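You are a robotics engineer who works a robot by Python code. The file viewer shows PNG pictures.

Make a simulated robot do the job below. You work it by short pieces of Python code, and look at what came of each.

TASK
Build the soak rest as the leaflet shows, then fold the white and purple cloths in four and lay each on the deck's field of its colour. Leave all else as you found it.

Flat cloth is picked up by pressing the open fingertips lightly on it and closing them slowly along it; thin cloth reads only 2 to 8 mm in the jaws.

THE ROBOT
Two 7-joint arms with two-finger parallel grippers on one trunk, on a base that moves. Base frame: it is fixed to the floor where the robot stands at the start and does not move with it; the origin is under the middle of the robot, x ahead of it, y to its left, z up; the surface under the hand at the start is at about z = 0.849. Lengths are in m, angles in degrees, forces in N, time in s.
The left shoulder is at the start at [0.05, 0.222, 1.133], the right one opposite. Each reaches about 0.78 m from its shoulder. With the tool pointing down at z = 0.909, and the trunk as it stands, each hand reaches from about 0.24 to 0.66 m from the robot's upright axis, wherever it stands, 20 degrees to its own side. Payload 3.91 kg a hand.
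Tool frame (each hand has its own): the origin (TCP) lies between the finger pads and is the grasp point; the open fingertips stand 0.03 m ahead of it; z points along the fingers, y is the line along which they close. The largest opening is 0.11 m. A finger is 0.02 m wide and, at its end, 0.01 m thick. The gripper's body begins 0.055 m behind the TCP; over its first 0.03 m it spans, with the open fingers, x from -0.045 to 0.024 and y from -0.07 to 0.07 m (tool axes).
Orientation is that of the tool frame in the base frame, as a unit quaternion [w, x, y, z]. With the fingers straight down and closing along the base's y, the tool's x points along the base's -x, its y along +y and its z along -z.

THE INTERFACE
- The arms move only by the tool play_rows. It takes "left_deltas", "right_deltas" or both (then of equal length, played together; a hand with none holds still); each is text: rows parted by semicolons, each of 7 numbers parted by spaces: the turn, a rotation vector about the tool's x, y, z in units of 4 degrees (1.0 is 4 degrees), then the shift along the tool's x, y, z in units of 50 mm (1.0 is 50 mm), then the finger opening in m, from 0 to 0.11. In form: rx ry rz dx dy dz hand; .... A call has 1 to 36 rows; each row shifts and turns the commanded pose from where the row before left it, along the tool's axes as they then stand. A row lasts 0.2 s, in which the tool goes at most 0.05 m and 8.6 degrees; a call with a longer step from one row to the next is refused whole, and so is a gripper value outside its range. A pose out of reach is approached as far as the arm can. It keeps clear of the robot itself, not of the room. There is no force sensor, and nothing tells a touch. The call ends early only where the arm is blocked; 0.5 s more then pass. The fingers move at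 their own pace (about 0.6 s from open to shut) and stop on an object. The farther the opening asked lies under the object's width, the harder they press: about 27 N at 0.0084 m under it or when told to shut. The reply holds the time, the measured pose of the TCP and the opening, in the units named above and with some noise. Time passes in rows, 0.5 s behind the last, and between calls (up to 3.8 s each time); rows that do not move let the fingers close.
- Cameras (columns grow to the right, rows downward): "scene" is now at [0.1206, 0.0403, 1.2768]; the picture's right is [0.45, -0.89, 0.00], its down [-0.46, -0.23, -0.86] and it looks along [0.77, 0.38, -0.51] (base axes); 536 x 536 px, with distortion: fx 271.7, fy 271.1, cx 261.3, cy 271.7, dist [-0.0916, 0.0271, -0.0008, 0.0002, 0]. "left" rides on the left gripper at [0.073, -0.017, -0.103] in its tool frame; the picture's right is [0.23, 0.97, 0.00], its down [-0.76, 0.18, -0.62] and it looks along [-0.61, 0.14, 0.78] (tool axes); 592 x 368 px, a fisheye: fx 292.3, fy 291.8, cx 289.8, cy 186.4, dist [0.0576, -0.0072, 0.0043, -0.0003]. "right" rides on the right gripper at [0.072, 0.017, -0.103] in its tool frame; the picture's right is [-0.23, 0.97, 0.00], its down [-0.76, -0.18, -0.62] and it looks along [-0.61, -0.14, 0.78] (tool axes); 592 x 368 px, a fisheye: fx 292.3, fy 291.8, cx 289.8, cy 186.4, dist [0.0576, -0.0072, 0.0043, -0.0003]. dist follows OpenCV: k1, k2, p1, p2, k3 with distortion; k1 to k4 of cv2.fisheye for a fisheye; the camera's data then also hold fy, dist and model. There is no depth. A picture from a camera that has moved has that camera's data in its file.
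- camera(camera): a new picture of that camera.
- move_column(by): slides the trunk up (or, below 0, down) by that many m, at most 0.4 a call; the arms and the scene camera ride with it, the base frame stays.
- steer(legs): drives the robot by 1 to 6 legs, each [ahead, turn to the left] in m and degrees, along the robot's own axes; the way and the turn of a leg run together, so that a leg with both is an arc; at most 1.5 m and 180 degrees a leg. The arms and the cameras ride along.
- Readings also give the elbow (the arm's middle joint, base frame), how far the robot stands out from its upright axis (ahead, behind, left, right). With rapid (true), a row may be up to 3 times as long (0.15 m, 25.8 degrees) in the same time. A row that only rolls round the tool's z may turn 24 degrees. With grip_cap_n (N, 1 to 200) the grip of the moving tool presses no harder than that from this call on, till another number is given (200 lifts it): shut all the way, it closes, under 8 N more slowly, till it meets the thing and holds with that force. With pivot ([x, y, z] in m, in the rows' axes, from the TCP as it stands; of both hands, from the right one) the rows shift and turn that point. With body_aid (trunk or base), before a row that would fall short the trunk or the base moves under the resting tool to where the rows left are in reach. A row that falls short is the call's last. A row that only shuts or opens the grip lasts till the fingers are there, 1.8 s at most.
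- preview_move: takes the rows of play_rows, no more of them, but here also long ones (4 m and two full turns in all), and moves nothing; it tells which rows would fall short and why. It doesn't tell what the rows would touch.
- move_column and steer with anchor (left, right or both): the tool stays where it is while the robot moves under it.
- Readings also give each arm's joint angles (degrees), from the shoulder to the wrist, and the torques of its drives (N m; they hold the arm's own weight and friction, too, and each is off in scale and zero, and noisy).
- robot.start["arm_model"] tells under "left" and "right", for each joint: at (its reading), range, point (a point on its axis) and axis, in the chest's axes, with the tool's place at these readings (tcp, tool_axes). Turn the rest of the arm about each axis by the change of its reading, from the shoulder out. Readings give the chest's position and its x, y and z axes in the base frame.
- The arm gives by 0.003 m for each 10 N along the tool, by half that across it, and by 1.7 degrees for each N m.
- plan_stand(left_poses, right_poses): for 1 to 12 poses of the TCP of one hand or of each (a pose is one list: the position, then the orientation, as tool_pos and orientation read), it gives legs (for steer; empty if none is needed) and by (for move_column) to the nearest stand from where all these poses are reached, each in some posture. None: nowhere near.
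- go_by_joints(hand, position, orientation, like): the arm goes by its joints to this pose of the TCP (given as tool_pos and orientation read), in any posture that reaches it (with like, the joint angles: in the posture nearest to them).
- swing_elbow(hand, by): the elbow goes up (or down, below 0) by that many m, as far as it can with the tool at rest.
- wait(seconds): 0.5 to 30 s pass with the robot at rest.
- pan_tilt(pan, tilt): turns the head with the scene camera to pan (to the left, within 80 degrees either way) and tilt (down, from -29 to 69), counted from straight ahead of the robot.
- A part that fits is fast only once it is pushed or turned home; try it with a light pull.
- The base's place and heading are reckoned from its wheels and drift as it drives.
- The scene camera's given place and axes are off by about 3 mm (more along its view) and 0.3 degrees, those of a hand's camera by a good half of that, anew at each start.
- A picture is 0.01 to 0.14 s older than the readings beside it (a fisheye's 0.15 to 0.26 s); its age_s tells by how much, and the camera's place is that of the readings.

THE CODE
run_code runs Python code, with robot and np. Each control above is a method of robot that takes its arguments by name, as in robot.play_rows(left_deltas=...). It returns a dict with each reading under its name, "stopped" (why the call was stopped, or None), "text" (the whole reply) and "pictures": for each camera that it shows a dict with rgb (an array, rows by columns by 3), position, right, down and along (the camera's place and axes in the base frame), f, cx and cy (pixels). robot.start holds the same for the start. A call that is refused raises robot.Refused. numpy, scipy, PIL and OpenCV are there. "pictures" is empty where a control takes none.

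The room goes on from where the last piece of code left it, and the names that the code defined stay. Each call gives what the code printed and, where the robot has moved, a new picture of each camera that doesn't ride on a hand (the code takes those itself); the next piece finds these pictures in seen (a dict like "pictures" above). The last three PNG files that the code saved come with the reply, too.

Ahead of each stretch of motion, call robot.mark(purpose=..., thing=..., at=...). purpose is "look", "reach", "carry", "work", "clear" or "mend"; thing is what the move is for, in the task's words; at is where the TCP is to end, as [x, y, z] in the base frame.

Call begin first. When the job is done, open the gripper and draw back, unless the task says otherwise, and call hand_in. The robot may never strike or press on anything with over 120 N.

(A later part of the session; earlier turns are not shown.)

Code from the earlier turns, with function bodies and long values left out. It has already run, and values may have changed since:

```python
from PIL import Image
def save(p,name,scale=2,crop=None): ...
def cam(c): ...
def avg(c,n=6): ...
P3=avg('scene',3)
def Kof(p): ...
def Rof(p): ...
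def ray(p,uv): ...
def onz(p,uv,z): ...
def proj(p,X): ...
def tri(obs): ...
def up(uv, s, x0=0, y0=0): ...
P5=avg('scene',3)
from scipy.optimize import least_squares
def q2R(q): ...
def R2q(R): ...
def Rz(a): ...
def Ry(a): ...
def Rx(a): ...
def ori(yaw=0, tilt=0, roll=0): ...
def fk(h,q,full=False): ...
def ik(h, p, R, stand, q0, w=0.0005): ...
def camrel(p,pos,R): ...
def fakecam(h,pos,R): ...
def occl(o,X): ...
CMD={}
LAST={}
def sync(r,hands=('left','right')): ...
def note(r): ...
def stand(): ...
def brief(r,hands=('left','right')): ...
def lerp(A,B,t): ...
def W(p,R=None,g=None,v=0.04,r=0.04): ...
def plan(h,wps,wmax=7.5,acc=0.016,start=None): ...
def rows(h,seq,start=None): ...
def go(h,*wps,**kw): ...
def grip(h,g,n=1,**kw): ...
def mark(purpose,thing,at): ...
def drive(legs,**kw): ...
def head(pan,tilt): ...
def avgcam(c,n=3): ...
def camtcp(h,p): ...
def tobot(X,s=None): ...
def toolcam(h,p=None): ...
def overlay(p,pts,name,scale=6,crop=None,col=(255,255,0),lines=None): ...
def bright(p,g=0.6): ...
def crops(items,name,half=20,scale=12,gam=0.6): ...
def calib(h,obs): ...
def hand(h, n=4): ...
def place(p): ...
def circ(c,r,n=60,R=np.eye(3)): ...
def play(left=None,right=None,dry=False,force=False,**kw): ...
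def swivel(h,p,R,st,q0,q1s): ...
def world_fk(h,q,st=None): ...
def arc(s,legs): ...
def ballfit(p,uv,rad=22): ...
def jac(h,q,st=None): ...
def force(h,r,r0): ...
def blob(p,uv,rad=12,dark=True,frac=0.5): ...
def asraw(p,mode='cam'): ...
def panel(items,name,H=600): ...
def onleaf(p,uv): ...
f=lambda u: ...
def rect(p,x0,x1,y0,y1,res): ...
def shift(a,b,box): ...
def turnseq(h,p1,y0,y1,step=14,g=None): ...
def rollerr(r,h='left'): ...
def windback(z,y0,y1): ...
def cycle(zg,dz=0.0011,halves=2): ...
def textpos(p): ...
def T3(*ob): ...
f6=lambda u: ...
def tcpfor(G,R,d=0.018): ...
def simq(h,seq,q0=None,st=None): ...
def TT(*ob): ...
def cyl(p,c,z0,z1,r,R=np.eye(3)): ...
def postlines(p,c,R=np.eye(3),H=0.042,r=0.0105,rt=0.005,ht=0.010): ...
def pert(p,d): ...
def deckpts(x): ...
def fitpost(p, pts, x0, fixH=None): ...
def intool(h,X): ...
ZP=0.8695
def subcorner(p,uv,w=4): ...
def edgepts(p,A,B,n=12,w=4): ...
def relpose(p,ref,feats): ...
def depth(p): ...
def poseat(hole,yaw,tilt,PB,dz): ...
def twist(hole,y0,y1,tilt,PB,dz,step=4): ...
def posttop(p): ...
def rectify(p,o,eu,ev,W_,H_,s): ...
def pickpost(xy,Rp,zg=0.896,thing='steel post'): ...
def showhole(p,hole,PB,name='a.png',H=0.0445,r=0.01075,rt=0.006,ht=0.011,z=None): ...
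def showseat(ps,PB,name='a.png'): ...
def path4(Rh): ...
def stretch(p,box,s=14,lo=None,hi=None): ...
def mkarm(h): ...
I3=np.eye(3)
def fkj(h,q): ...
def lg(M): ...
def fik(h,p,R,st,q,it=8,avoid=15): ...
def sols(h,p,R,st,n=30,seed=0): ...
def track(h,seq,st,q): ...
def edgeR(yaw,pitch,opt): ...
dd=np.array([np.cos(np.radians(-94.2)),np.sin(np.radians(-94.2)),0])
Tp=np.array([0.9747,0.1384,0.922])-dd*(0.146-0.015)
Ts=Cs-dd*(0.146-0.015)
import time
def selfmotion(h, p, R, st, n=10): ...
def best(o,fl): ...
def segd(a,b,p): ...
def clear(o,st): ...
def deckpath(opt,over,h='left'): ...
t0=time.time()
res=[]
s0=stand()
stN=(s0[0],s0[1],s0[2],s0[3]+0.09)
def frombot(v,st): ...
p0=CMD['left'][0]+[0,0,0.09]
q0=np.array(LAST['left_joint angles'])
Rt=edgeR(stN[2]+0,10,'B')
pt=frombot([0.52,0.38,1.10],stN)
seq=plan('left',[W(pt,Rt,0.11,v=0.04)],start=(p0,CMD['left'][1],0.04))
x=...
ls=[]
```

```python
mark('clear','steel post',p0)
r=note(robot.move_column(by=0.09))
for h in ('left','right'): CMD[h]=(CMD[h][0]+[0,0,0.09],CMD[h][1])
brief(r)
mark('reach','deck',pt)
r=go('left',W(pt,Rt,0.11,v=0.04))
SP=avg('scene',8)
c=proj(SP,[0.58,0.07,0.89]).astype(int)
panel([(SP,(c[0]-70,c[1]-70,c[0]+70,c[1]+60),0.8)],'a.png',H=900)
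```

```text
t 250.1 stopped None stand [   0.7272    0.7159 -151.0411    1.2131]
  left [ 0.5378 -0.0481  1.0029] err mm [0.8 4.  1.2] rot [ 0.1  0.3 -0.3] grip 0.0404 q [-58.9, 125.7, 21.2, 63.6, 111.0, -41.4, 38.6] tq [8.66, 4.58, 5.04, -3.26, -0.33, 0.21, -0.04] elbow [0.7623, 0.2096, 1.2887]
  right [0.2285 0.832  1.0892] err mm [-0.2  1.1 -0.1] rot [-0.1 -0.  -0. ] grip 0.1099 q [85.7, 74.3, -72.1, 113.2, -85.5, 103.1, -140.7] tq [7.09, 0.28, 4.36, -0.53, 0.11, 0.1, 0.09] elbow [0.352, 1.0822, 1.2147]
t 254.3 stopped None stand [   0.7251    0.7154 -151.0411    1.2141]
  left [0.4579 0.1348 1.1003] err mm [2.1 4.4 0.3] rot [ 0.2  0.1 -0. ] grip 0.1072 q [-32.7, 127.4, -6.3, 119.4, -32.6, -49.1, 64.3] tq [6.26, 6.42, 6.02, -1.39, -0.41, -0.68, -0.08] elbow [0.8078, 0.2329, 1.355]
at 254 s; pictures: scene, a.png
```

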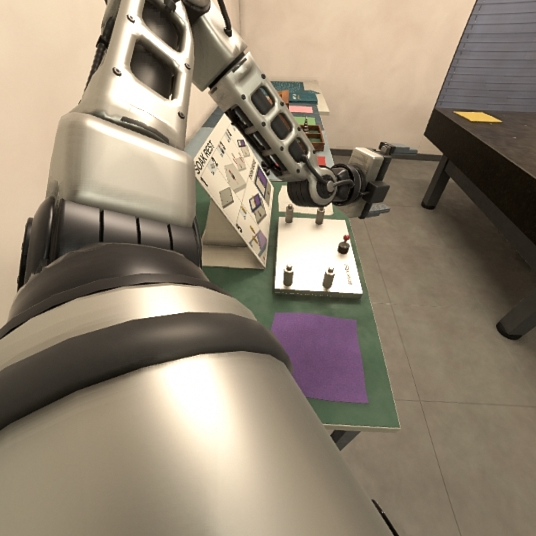

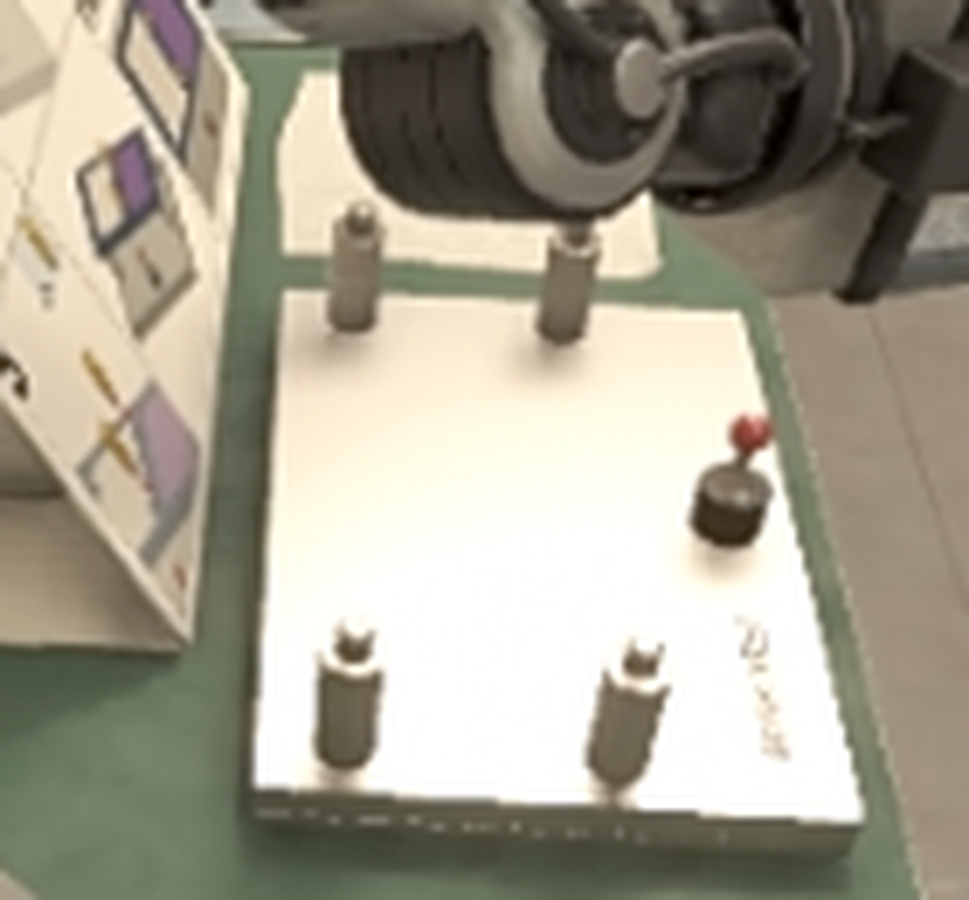

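```python
legs=[[0,-60],[0.262,0],[0,118]]
print(arc(stand(),legs))
stD=arc(stand(),legs)
mark('reach','deck',frombot(tobot(CMD['left'][0]),stD))
r=drive(legs);print(r['text'])
head(22,36)
SD=avg('scene',8)
Image.fromarray(SD['rgb']).resize((1072,1072),Image.BICUBIC).save('a.png')
```

```text
(np.float64(0.5006190483385398), np.float64(0.8505010819392843), np.float64(-93.04111137206496), 1.2141)
t 263.6 stopped None stand [  0.4969   0.8489 -91.7307   1.2143]
  left [0.8593 0.3205 1.0993] err mm [0. 0. 0.] rot [0. 0. 0.] grip 0.1072 q [-32.9, 127.1, -5.9, 119.3, -32.6, -49.3, 63.7] tq [5.95, 6.32, 5.95, -1.78, -0.44, -0.65, -0.06] elbow [0.9536, 0.6705, 1.3545]
  right [0.1427 0.4808 1.0895] err mm [0. 0. 0.] rot [0. 0. 0.] grip 0.1099 q [85.6, 74.4, -72.0, 113.3, -85.6, 103.1, -140.8] tq [6.31, 1.4, 4.14, -0.07, 0.09, -0.04, 0.03] elbow [-0.0125, 0.7134, 1.2119]
time_s: 263.6
left_tool_pos: [0.8593, 0.3205, 1.0993]
left_orientation: [0.645, 0.764, -0.011, -0.011]
left_grip_width: 0.1072
left_joint angles: [-32.9, 127.1, -5.9, 119.3, -32.6, -49.3, 63.7]
left_joint torques: [5.95, 6.32, 5.95, -1.78, -0.44, -0.65, -0.06]
left_elbow: [0.9536, 0.6705, 1.3545]
right_tool_pos: [0.1427, 0.4808, 1.0895]
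right_orientation: [0.0, 0.718, 0.696, 0.0]
right_grip_width: 0.1099
right_joint angles: [85.6, 74.4, -72.0, 113.3, -85.6, 103.1, -140.8]
right_joint torques: [6.31, 1.4, 4.14, -0.07, 0.09, -0.04, 0.03]
right_elbow: [-0.0125, 0.7134, 1.2119]
trunk travel left (down, up): [-0.456, 0.026]
robot x, y, heading: [0.4985, 0.8489, -91.6]
stands out: [0.557, 0.293, 0.533, 0.569]
chest position: [0.4969, 0.8489, 1.2143]
chest axes: [[-0.0302, -0.9995, 0.0], [0.9995, -0.0302, -0.0001], [0.0001, 0.0, 1.0]]
head pan, tilt: [62.0, 45.0]
at 265 s; pictures: scene, a.png
```

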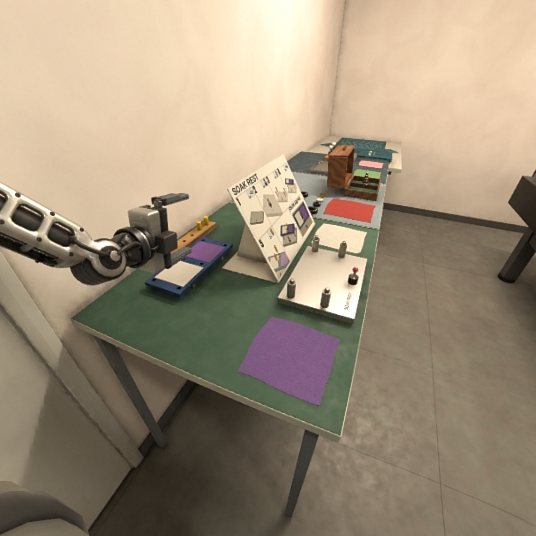

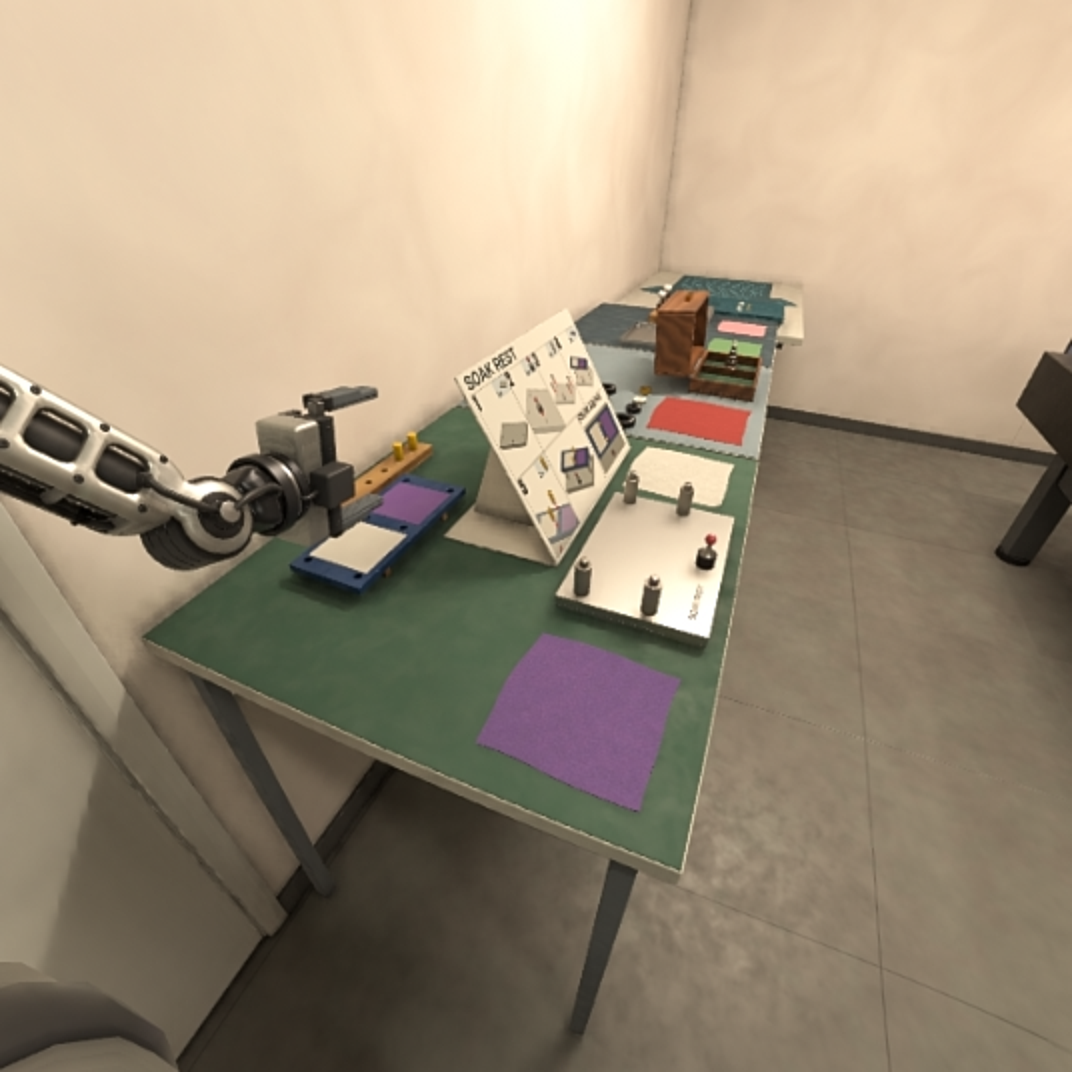

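```python
DK=[0.9747,0.1384,np.float64(-4.2),0.035,0.052,0.0145,0.1155,0.063,0.146]
def decklines(p,c,R,th=0.012):
    c=np.array(c);P=lambda u,v,w=0:c+R@np.array([u,v,w])
    def poly(L): return proj(p,np.vstack([np.linspace(a,b,8) for a,b in zip(L,L[1:]+L[:1])]))
    ls=[poly([P(-.063,-.146,w),P(.063,-.146,w),P(.063,.146,w),P(-.063,.146,w)]) for w in (0,-th)]
    for s in (1,-1): ls.append(poly([P(-.052,s*.0145),P(.052,s*.0145),P(.052,s*.1155),P(-.052,s*.1155)]))
    for u,v in [(-.045,-.1263),(.045,-.1263),(.045,.1263),(-.045,.1263),(.035,0),(-.035,0)]: ls.append(proj(p,circ(P(u,v),0.0065,R=R)))
    return ls
ls=decklines(SD,[0.9747,0.1384,0.877],Rz(-4.2))
overlay(SD,[],'a.png',scale=10,crop=(138,210,242,305),lines=ls)
HL={'BL':np.array([0.6410,0.1885]),'FL':np.array([0.5510,0.1945]),'BR':np.array([0.6240,-0.0630]),'FR':np.array([0.5342,-0.0575])}
ls=[]
for k,v in HL.items(): ls+=postlines(SD,[*v,ZP],H=0.0445,r=0.01075,rt=0.006,ht=0.011)
overlay(SD,[],'b.png',scale=10,crop=(272,228,372,328),lines=ls)
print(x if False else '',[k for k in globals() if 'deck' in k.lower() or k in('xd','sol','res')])
```

```text
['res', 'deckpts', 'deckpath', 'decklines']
at 265 s; pictures: a.png, b.png
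```

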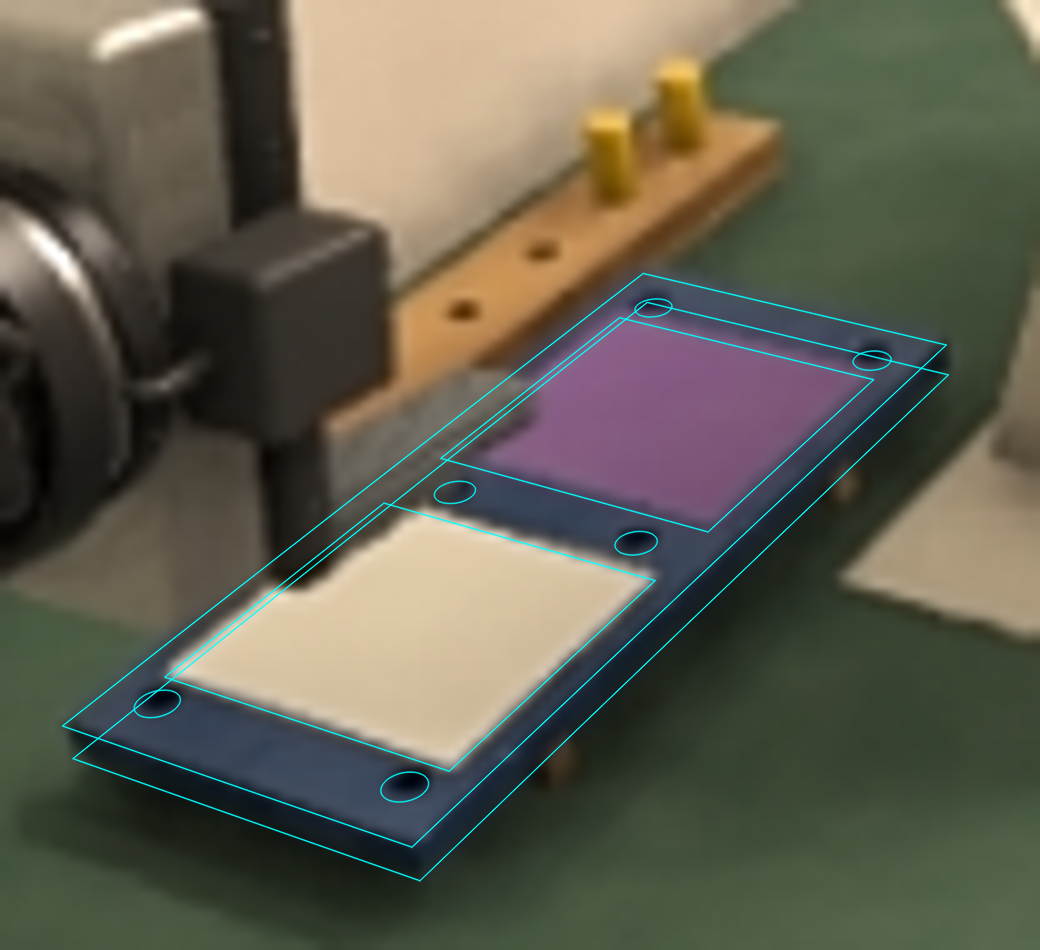

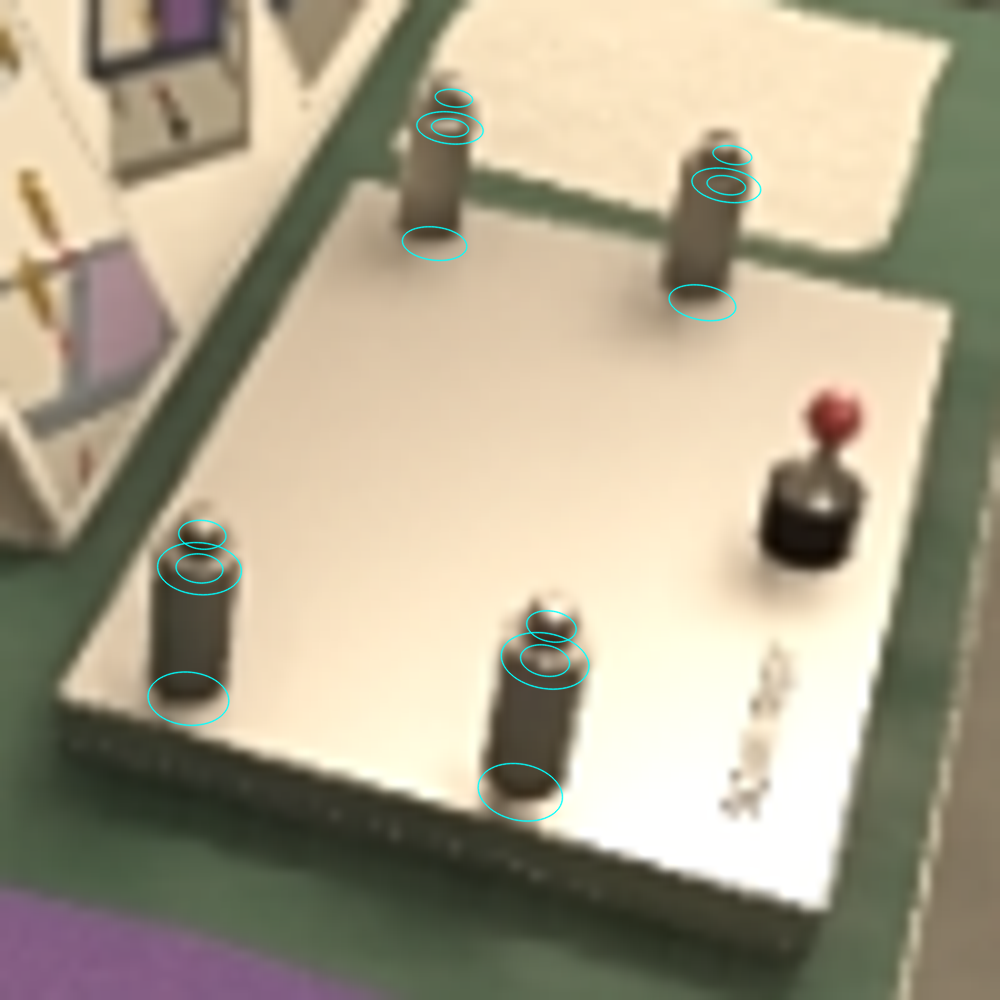

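```python
stD=stand();qa=np.array(LAST['left_joint angles'])
R0=edgeR(-94.2,4,'B');pp=Tp-0.105*dd+[0,0,0.035];print(pp)
ss=[s for s in selfmotion('left',pp,R0,stD,n=14) if s[0][1]<90 and s[3]>15 and 0.93<s[2][3][2]<1.06 and s[2][3][0]<1.0 and abs(s[0][4])<110]
ss=sorted(ss,key=lambda s:s[2][3][0]);seqR=deckpath('B',0)
for s in ss[::3]:
    Q=[qa+(s[0]-qa)*t for t in np.linspace(0,1,15)];F=[fkj('left',q) for q in Q]
    X=np.array([frombot(f[0]+[0,0,stD[3]],stD) for f in F]);E=np.array([frombot(f[2][3]+[0,0,stD[3]],stD) for f in F])
    o=track('left',plan('left',[W(seqR[0][0],seqR[0][1])],start=(pp,R0,0))+seqR,stD,s[0])
    print(np.round(s[0]),np.round(s[2][3],2),'dev',round(max(segd(X[0],X[-1],x) for x in X),3),'zmin',X[:,2].min().round(3),'Emaxx',E[:,0].max().round(2),'| err',round(max(x[1] for x in o),3),'marg',round(min(x[3] for x in o)),round(min(x[4] for x in o),3),np.round(o[-1][0]),clear(o,stD))
```

```text
[0.992  0.3738 0.957 ]
[  1.  15.  46.  90. -96.  50.  19.] [0.81 0.77 0.93] dev 0.131 zmin 0.957 Emaxx 1.01 | err 0.0 marg 3 0.058 [   8.  -16.    1.   83. -147.    1.   41.] [0.14 0.82 0.07 0.13]
[ -7.  24.  36.  90. -84.  37.  19.] [0.85 0.8  0.95] dev 0.095 zmin 0.957 Emaxx 1.01 | err 0.0 marg 3 0.047 [   8.  -16.    1.   83. -148.    1.   42.] [0.14 0.85 0.07 0.14]
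[-14.  33.  28.  90. -69.  26.  14.] [0.89 0.83 0.97] dev 0.07 zmin 0.957 Emaxx 1.01 | err 0.001 marg 23 0.018 [ 17.  13. -36.  83. -70. -30.   1.] [0.14 0.93 0.07 0.32]
[-18.  40.  23.  90. -51.  19.   4.] [0.92 0.84 1.  ] dev 0.056 zmin 0.957 Emaxx 1.01 | err 0.0 marg 23 0.036 [ 15.   9. -30.  83. -72. -26.  -3.] [0.14 0.91 0.07 0.3 ]
[-20.  45.  19.  90. -33.  16. -10.] [0.94 0.84 1.02] dev 0.046 zmin 0.957 Emaxx 1.01 | err 0.0 marg 15 0.013 [  9.  -7. -10.  83. -77.  -9. -18.] [0.14 0.93 0.07 0.22]
[-22.  49.  16.  90. -15.  14. -25.] [0.95 0.84 1.03] dev 0.038 zmin 0.957 Emaxx 1.01 | err 0.0 marg 5 0.031 [  8. -13.  -2.  82. -59.  -2. -43.] [0.14 0.95 0.07 0.19]
[-24.  53.  14.  90.   3.  14. -40.] [0.96 0.84 1.04] dev 0.031 zmin 0.957 Emaxx 1.01 | err 0.0 marg 7 0.053 [  8. -15.  -1.  82. -36.  -1. -68.] [0.14 0.96 0.07 0.19]
[-25.  56.  11.  90.  22.  14. -55.] [0.97 0.84 1.06] dev 0.024 zmin 0.957 Emaxx 1.01 | err 0.0 marg 7 0.064 [  8. -15.  -0.  82. -17.  -1. -88.] [0.14 0.97 0.07 0.18]
at 265 s; pictures: none, as the robot has not moved
```

```python
mark('reach','deck',pp)
try:
    r=note(robot.go_by_joints(hand='left',position=[float(v) for v in pp],orientation=[float(v) for v in R2q(R0)],like=[-17,38,25,90,-56,21,7]))
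    CMD['left']=(pp.copy(),R0);brief(r)
    H1=hand('left',6);SD2=avg('scene',6)
    overlay(H1,[],'a.png',scale=2,lines=decklines(H1,[0.9747,0.1384,0.877],Rz(-4.2)))
except robot.Refused as e: print('refused',e)
```

```text
t 268.4 stopped None stand [  0.4968   0.8488 -91.7708   1.2142]
  left [0.9928 0.3729 0.9575] err mm [ 0.8 -0.9  0.5] rot [ 0.1 -0.   0.3] grip 0.1072 q [-17.5, 39.6, 23.1, 90.3, -54.1, 19.6, 5.6] tq [3.2, 8.39, 6.63, 5.37, 0.52, -0.01, -0.06] elbow [0.9146, 0.8351, 0.994]
  right [0.1423 0.4812 1.0895] err mm [-0.4  0.4  0. ] rot [0. 0. 0.] grip 0.1099 q [85.6, 74.4, -72.0, 113.3, -85.5, 103.1, -140.8] tq [6.94, 0.16, 4.16, -0.31, 0.03, 0.01, 0.04] elbow [-0.0114, 0.7145, 1.2128]
at 268 s; pictures: scene, a.png
```

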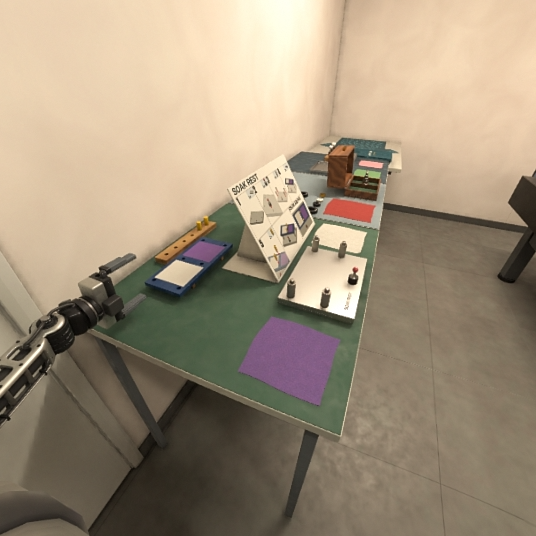

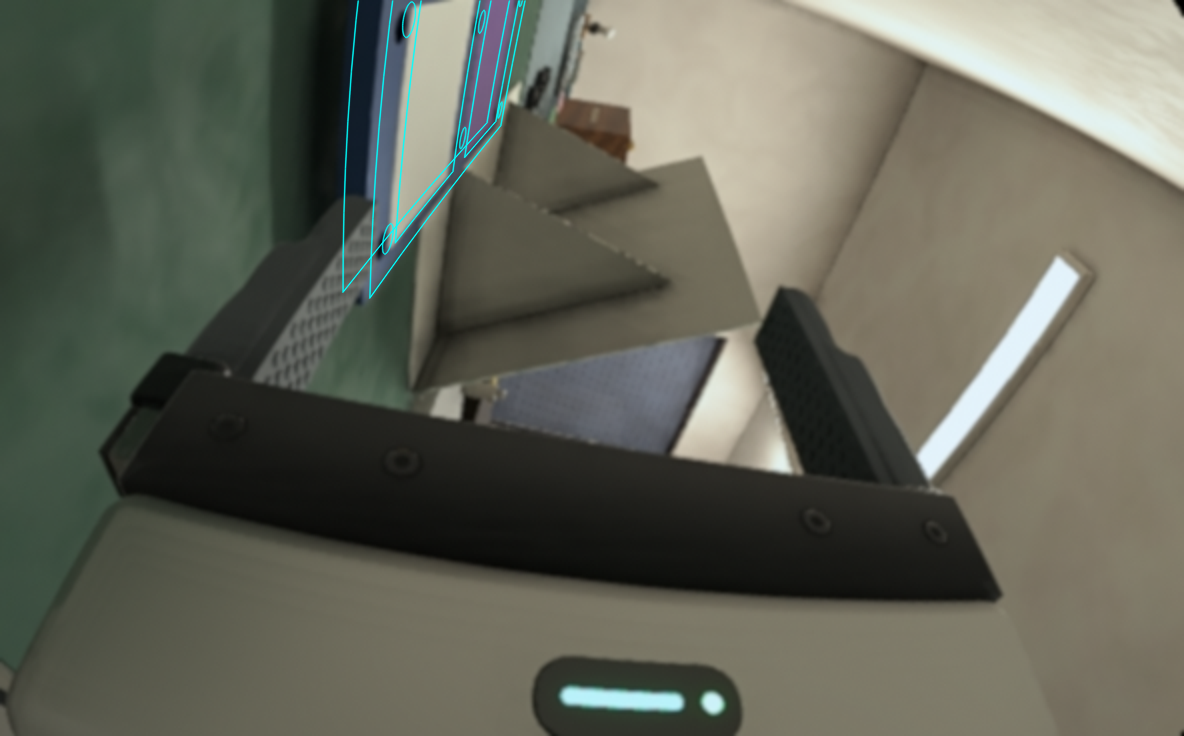

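```python
def rotview(p,box,name,s=8,gam=0.6,lines=None,pts=[]):
    q=dict(p);q['rgb']=(255*(p['rgb']/255.)**gam).astype(np.uint8)
    overlay(q,pts,name,scale=s,crop=box,lines=lines)
rotview(H1,(140,0,280,160),'a.png',s=7)
overlay(SD2,[],'b.png',scale=10,crop=(138,210,242,305))
```

```text
at 268 s; pictures: a.png, b.png
```

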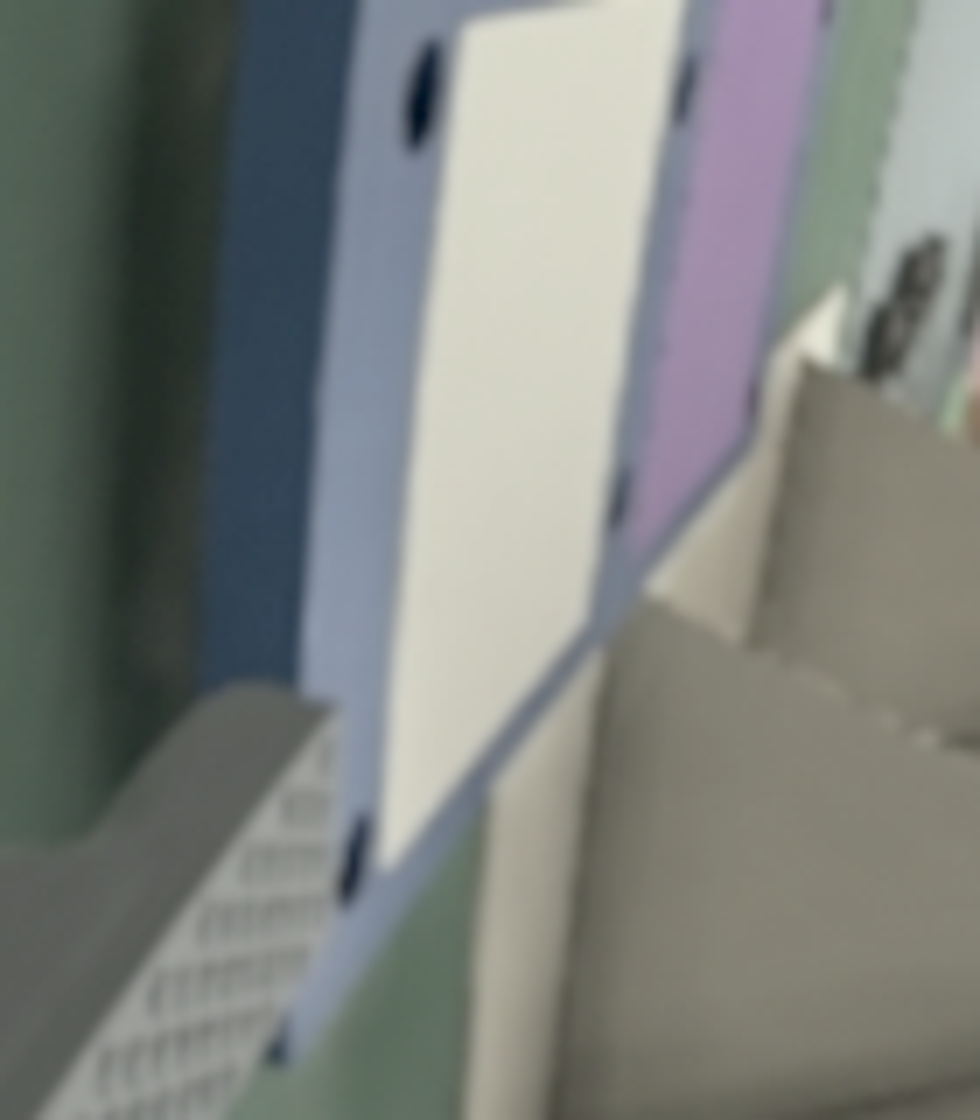

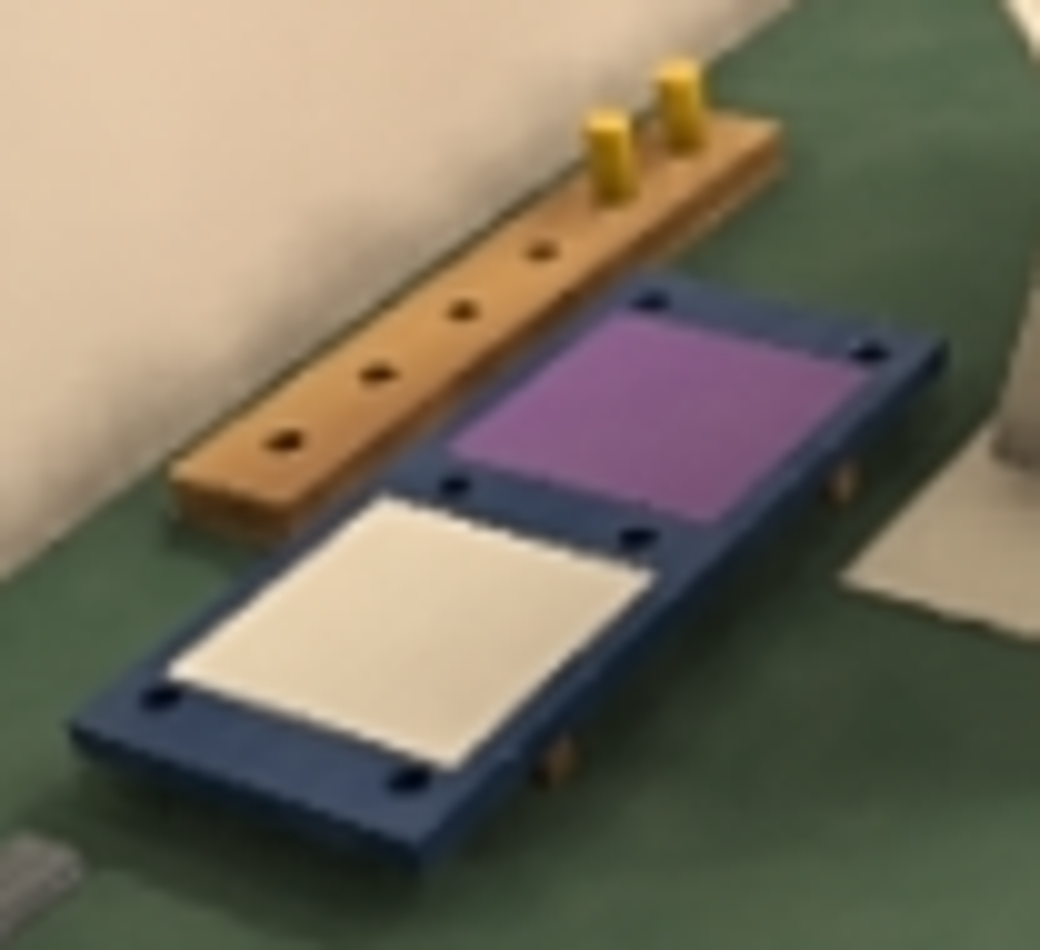

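```python
DL={'hFR':(-.045,-.1263),'hBR':(.045,-.1263),'hBL':(.045,.1263),'hFL':(-.045,.1263),'mF':(-.035,0),'mB':(.035,0),'wBo':(.052,.1155),'wFo':(-.052,.1155),'wFi':(-.052,.0145),'wBi':(.052,.0145),'cFL':(-.063,.146),'cBL':(.063,.146)}
obsH={k:up(v,7,140,0) for k,v in dict(hBL=(424,95),hFL=(356,858),mB=(686,88),mF=(621,498),hFR=(752,405),wBo=(462,22),wFo=(385,876),wFi=(586,620),cFL=(293,1066)).items()}
top=[up(v,7,140,0) for v in [(357,10),(320,380),(301,660)]];bot=[up(v,7,140,0) for v in [(244,10),(214,380),(200,670)]]
def linedist(p,a,b,uv):
    L=proj(p,np.linspace(a,b,60));d=np.linalg.norm(L-uv,axis=1);i=min(max(np.argmin(d),1),58);t=L[i+1]-L[i-1];t/=np.linalg.norm(t);e=uv-L[i];return t[0]*e[1]-t[1]*e[0]
def fres(x,full):
    c=x[:3];R=Rz(x[3])@(Rx(x[6])@Ry(x[7]) if full else I3);P=lambda u,v,w=0:c+R@np.array([u,v,w])
    r=[proj(H1,P(*DL[k]) if k!='cFL' else P(-.063,x[5]))-v for k,v in obsH.items()]
    e=[linedist(H1,P(-.063,x[5]),P(.07,x[5]),u) for u in top]+[linedist(H1,P(-.063,x[5],-x[4]),P(.07,x[5],-x[4]),u) for u in bot]
    return np.r_[np.ravel(r),e]
for full in (0,1):
    s=least_squares(fres,[0.9747,0.1384,0.877,-4.2,0.012,0.146,0,0],args=(full,),x_scale=[.001,.001,.001,.3,.001,.001,.3,.3]);print(np.round(s.x,4),np.round(s.fun,1))
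# battens from the scene picture
for nm,uv in dict(near_bot=(553,787),near_top=(560,738),far_bot=(843,503),far_top=(847,462)).items():
    u=up(uv,10,138,210);X=onz(SD2,u,0.849 if 'bot' in nm else 0.865);print(nm,np.round((X-[0.9747,0.1364,0])@Rz(-4.2),4))
for k,uv in dict(hBL=(160,696),hFL=(408,778),mB=(454,485),mF=(637,537),hBR=(650,300),hFR=(869,352)).items():
    print(k,np.round(onz(SD2,up(uv,10,138,210),0.877),4))
```

```text
[ 0.9715  0.1401  0.8746 -4.3692  0.0116  0.1466  0.      0.    ] [-0.3 -0.1 -0.4  0.1  0.   0.8  0.   0.3  0.5 -0.8  0.4 -0.  -0.7 -0.6  0.1 -0.3 -0.7  0.4 -0.5 -0.3 -0.2 -0.   0.1 -0.1]
[ 0.9714  0.14    0.8744 -4.4616  0.0116  0.1468  0.1236  0.3286] [-0.5 -0.3 -0.1  0.1 -0.3  0.9  0.   0.4  0.3 -0.6  0.2 -0.1 -0.3 -0.6  0.1 -0.2 -0.3  0.5 -0.2 -0.2 -0.4  0.2  0.  -0.3]
near_bot [-0.059   0.0849  0.849 ]
near_top [-0.0613  0.0807  0.865 ]
far_bot [-0.0584 -0.0792  0.849 ]
far_top [-0.0606 -0.0807  0.865 ]
hBL [1.03   0.2579 0.877 ]
hFL [0.9401 0.2642 0.877 ]
mB [1.0118 0.1325 0.877 ]
mF [0.9408 0.1382 0.877 ]
hBR [1.0139 0.0049 0.877 ]
hFR [0.9237 0.0112 0.877 ]
at 268 s; pictures: none, as the robot has not moved
```

```python
DY=-94.4;dd=np.array([np.cos(np.radians(DY)),np.sin(np.radians(DY)),0])
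Ed=np.array([0.9715,0.1401,0])-0.1466*dd
def entry(D,th,g,h0=0.0):
    # TCP with the lower fingertip D past the deck's end and the finger's lowest point h0 above the table
    t=np.radians(th);fwd=0.03*np.cos(t)-g/2*np.sin(t)
    low=max((g/2+0.015)*np.cos(t)+0.002*np.sin(t),(g/2+0.010)*np.cos(t)+0.028*np.sin(t))
    return Ed+dd*(D-fwd)+[0,0,0.849+h0+low],edgeR(DY,th,'B')
p,R=entry(-0.008,10,0.085,0.003);print(p)
mark('reach','deck',entry(0.04,5,0.085)[0])
r=go('left',W(entry(-0.03,10,0.085,0.012)[0],R,0.085,v=0.02,r=0.01),W(p,R,0.085,v=0.008))
r=note(robot.wait(seconds=0.5));brief(r,('left',));rfree=dict(r)
H2=hand('left',6)
def fingerlines(p,g):
    c,R=p['cmd'][0],p['camtcp'][1];L=[]
    for x in (0.01,):
        L.append(proj(p,np.array([c+R@np.array([x,-g/2-a,z]) for a,z in [(0,-0.04),(0,0),(0,0.03),(0.01,0.03),(0.01,0.002),(0.015,0.002),(0.015,-0.04)]])))
    return L
rotview(H2,(90,0,290,230),'a.png',s=5,lines=decklines(H2,[0.9715,0.1401,0.8746],Rz(-4.4),0.0116)+fingerlines(H2,r['left_grip_width']))
rotview(H2,(90,0,290,230),'b.png',s=5,gam=0.45)
```

```text
[0.9851 0.3163 0.909 ]
t 270.2 stopped None stand [  0.4968   0.8488 -91.7708   1.2142]
  left [0.9839 0.3156 0.9094] err mm [-1.2 -0.7  0.4] rot [-0.1  0.1 -0.1] grip 0.0855 q [-2.4, 41.8, 8.3, 75.8, -56.8, 18.3, 6.1] tq [4.37, 9.22, 6.06, 5.54, 0.43, -0.11, -0.01] elbow [0.9131, 0.7755, 0.9953]
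t 270.7 stopped None stand [  0.4968   0.8488 -91.7708   1.2142]
  left [0.984  0.3156 0.9096] err mm [-1.1 -0.7  0.6] rot [-0.1  0.1 -0.1] grip 0.0855 q [-2.4, 41.8, 8.3, 75.8, -56.8, 18.3, 6.1] tq [4.47, 8.99, 6.2, 5.34, 0.41, -0.04, -0.06] elbow [0.9131, 0.7755, 0.9953]
at 271 s; pictures: scene, a.png, b.png
```

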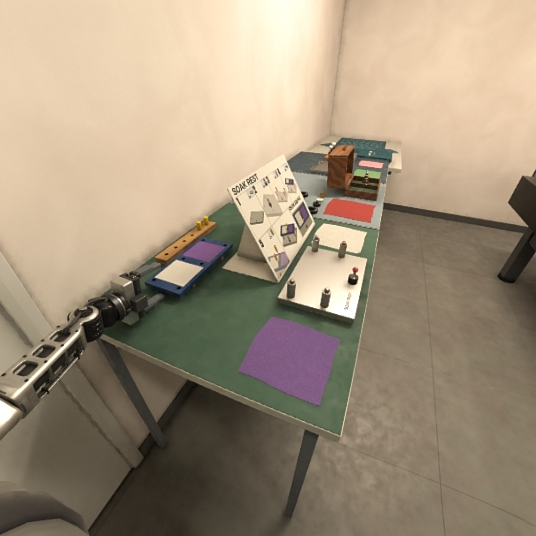

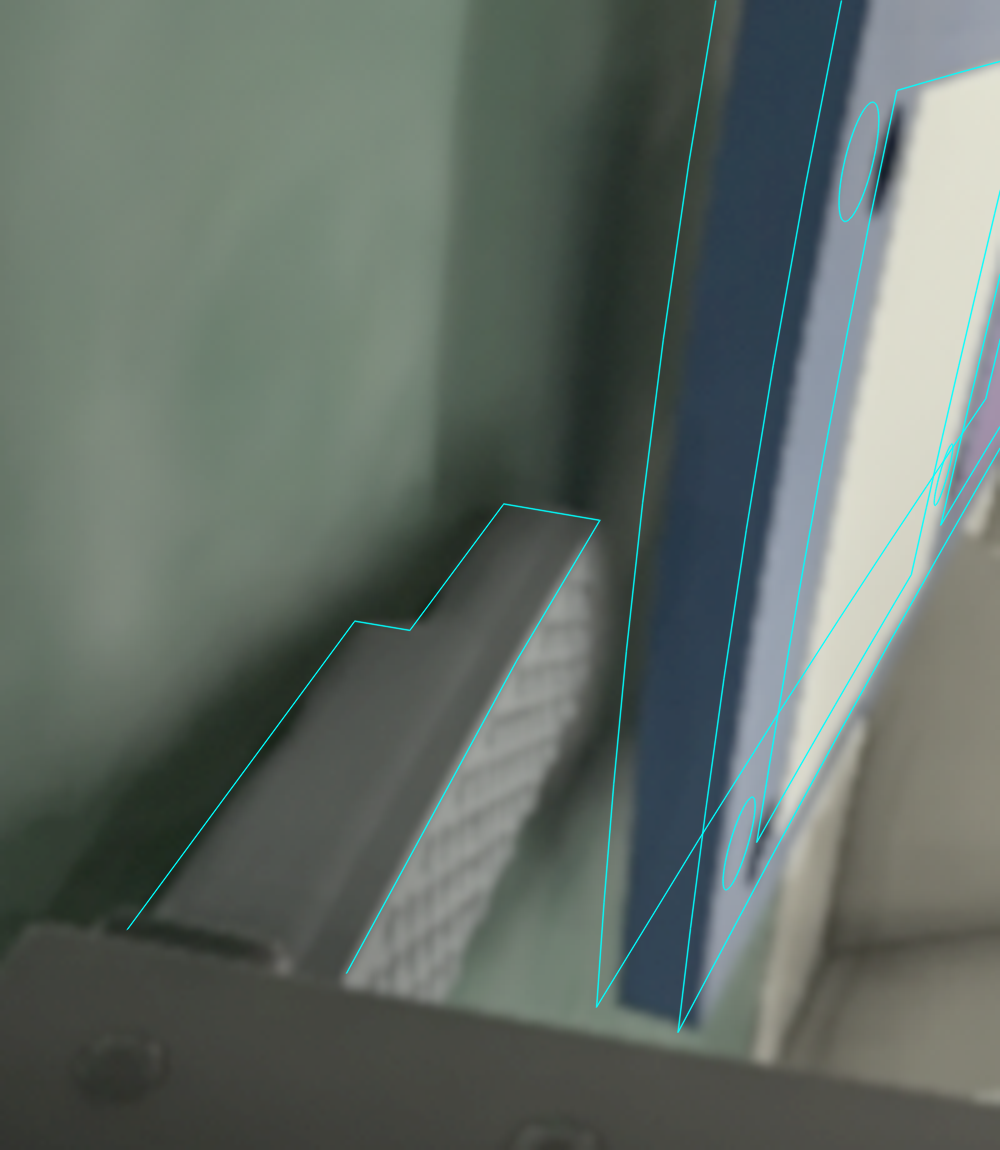

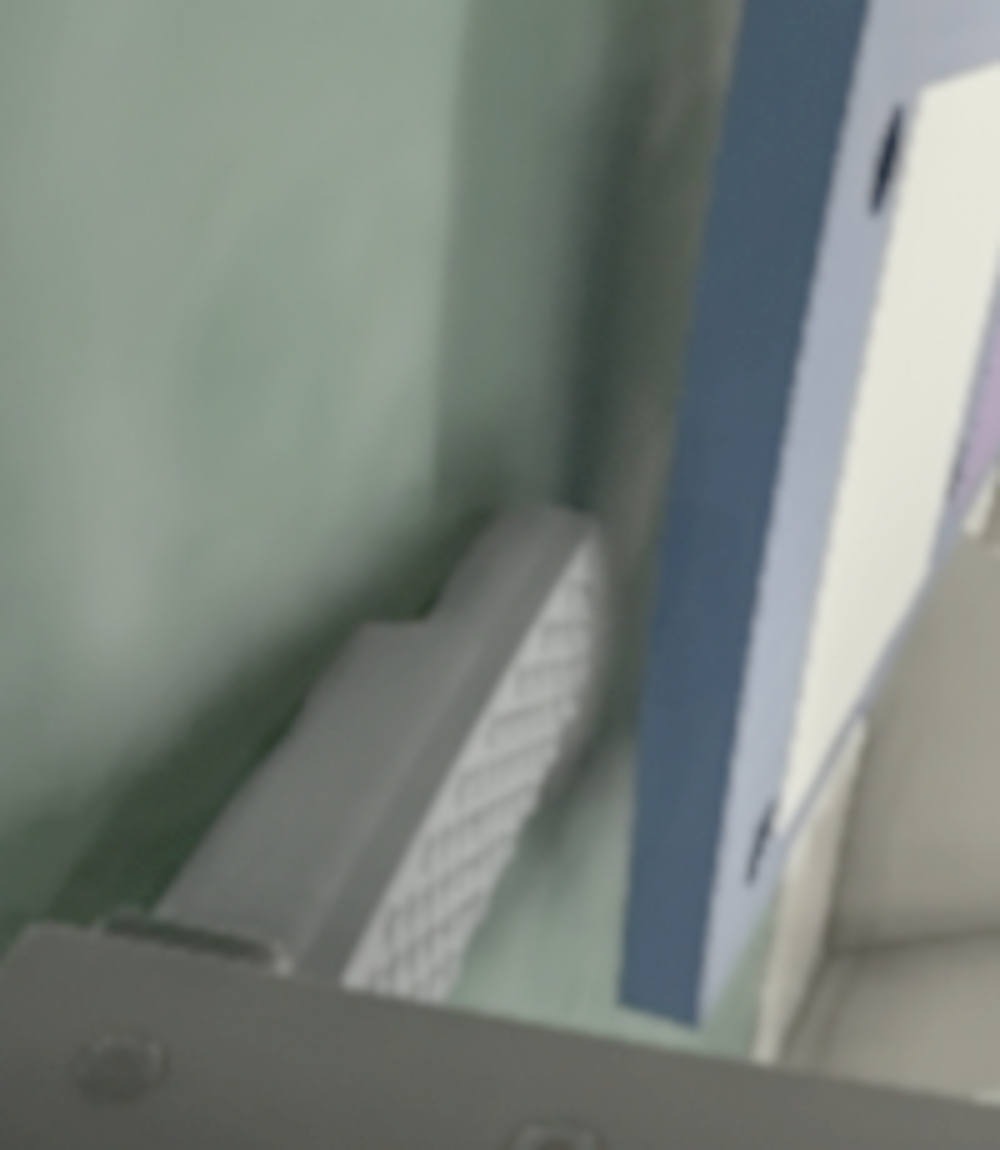

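```python
def fitdeck(p,obs,top,bot,x0,free=(0,1,2,3),th=0.0118,L=0.1466):
    x0=np.array(x0,float)
    def f(y):
        x=x0.copy();x[list(free)]=y
        c=x[:3];R=Rz(x[3])@Rx(x[4])@Ry(x[5]);P=lambda u,v,w=0:c+R@np.array([u,v,w])
        r=[proj(p,P(*DL[k]) if k[0]!='c' else P(DL[k][0],L))-v for k,v in obs.items()]
        e=[linedist(p,P(-.063,L),P(.07,L),u) for u in top]+[linedist(p,P(-.063,L,-th),P(.07,L,-th),u) for u in bot]
        return np.r_[np.ravel(r),e]
    s=least_squares(f,x0[list(free)],x_scale=np.array([.001,.001,.001,.3,.3,.3])[list(free)]);x=x0.copy();x[list(free)]=s.x
    print(np.round(x,4),np.round(s.fun,1));return x
U=lambda v:up(v,5,90,0)
xd=fitdeck(H2,{k:U(v) for k,v in dict(hBL=(889,158),hFL=(763,843),wBo=(921,88),wFo=(780,838),cFL=(697,1027)).items()},[U(v) for v in [(866,10),(788,420),(735,760)]],[U(v) for v in [(742,10),(677,420),(636,760)]],[0.9715,0.1401,0.877,-4.4,0,0])
c,R=H2['cmd'][0],H2['camtcp'][1];print('tip top',c+R@[0,-0.04275,0.03],'step',c+R@[0,-0.05775,0.002])
p,R=entry(-0.004,10,0.0855,-0.001)
r=go('left',W(p,R,0.085,v=0.003));print(force('left',r,rfree))
H3=hand('left',6)
xd3=None
rotview(H3,(90,0,290,230),'a.png',s=5,lines=decklines(H3,xd[:3],Rz(xd[3]),0.0118)+fingerlines(H3,r['left_grip_width']))
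```

```text
[ 0.9726  0.1389  0.8772 -4.2268  0.      0.    ] [-0.5  0.2 -0.5 -0.8  0.3 -0.1 -0.6 -0.1  0.3  0.6 -0.6 -0.5 -0.1  0.4  0.1 -0.1]
tip top [0.9833 0.2942 0.8617] step [0.9857 0.3243 0.8517]
t 271.4 stopped None stand [  0.4966   0.8494 -91.765    1.2143]
  left [0.9848 0.3136 0.9068] err mm [0.  1.3 1.6] rot [-0.3 -0.  -0.1] grip 0.0848 q [-1.2, 41.3, 8.1, 74.5, -56.8, 19.0, 5.3] tq [4.47, 7.9, 4.54, 4.26, 0.2, -0.01, -0.06] elbow [0.9166, 0.7702, 0.9904]
[ 0.2447 -7.9181 -5.194 ]
at 271 s; pictures: scene, a.png
```

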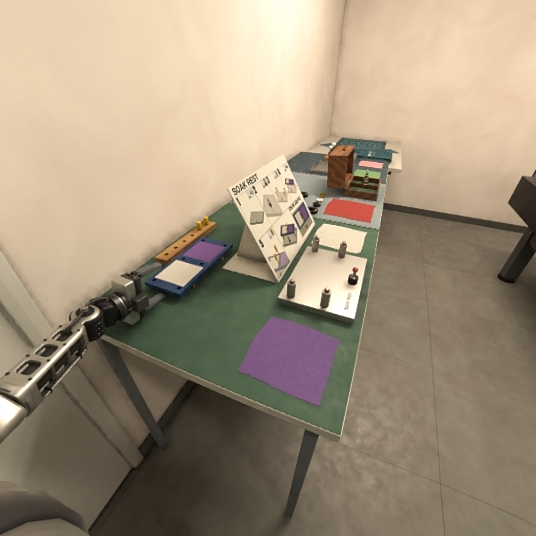

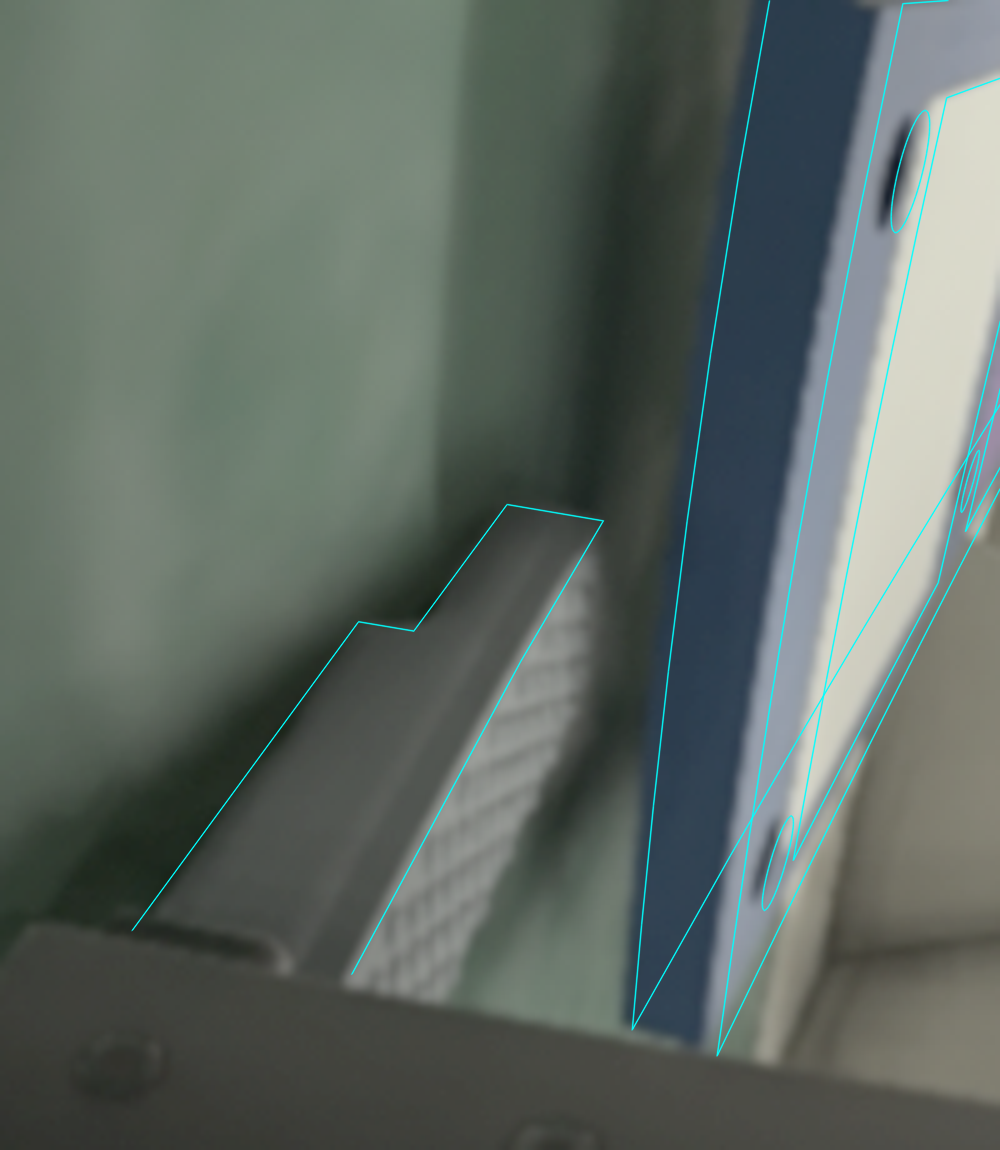

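```python
DY=-94.25;dd=np.array([np.cos(np.radians(DY)),np.sin(np.radians(DY)),0]);Ed=np.array([0.9726,0.1389,0])-0.1466*dd
S0=avg('scene',6)
wp=[W(*entry(-0.002,10,0.0855,0.0016),0.085,v=0.003,r=0.001),W(*entry(0.016,7,0.0855,0.0014),0.085,v=0.006,r=0.004),W(*entry(0.032,2.5,0.0855,0.0012),0.085,v=0.005)]
r=go('left',*wp);print(force('left',r,rfree))
H4=hand('left',6);S1=avg('scene',6)
rotview(H4,(90,0,330,230),'a.png',s=5,lines=decklines(H4,xd[:3],Rz(xd[3]),0.0118)+fingerlines(H4,r['left_grip_width']))
panel([(S0,(118,225,242,325),1),(S1,(118,225,242,325),1)],'b.png',H=600)
```

```text
t 273.2 stopped None stand [  0.4969   0.8488 -91.7708   1.2142]
  left [0.9828 0.2812 0.9079] err mm [-0.4 -0.  -0.1] rot [ 0.2 -0.2 -0.2] grip 0.0856 q [9.4, 31.6, 14.3, 63.1, -54.5, 28.3, -10.4] tq [5.72, 8.15, 3.64, 6.47, 0.56, 0.09, 0.01] elbow [0.8737, 0.7262, 0.9682]
[-3.2622 -5.3634 -0.493 ]
at 273 s; pictures: scene, a.png, b.png
```

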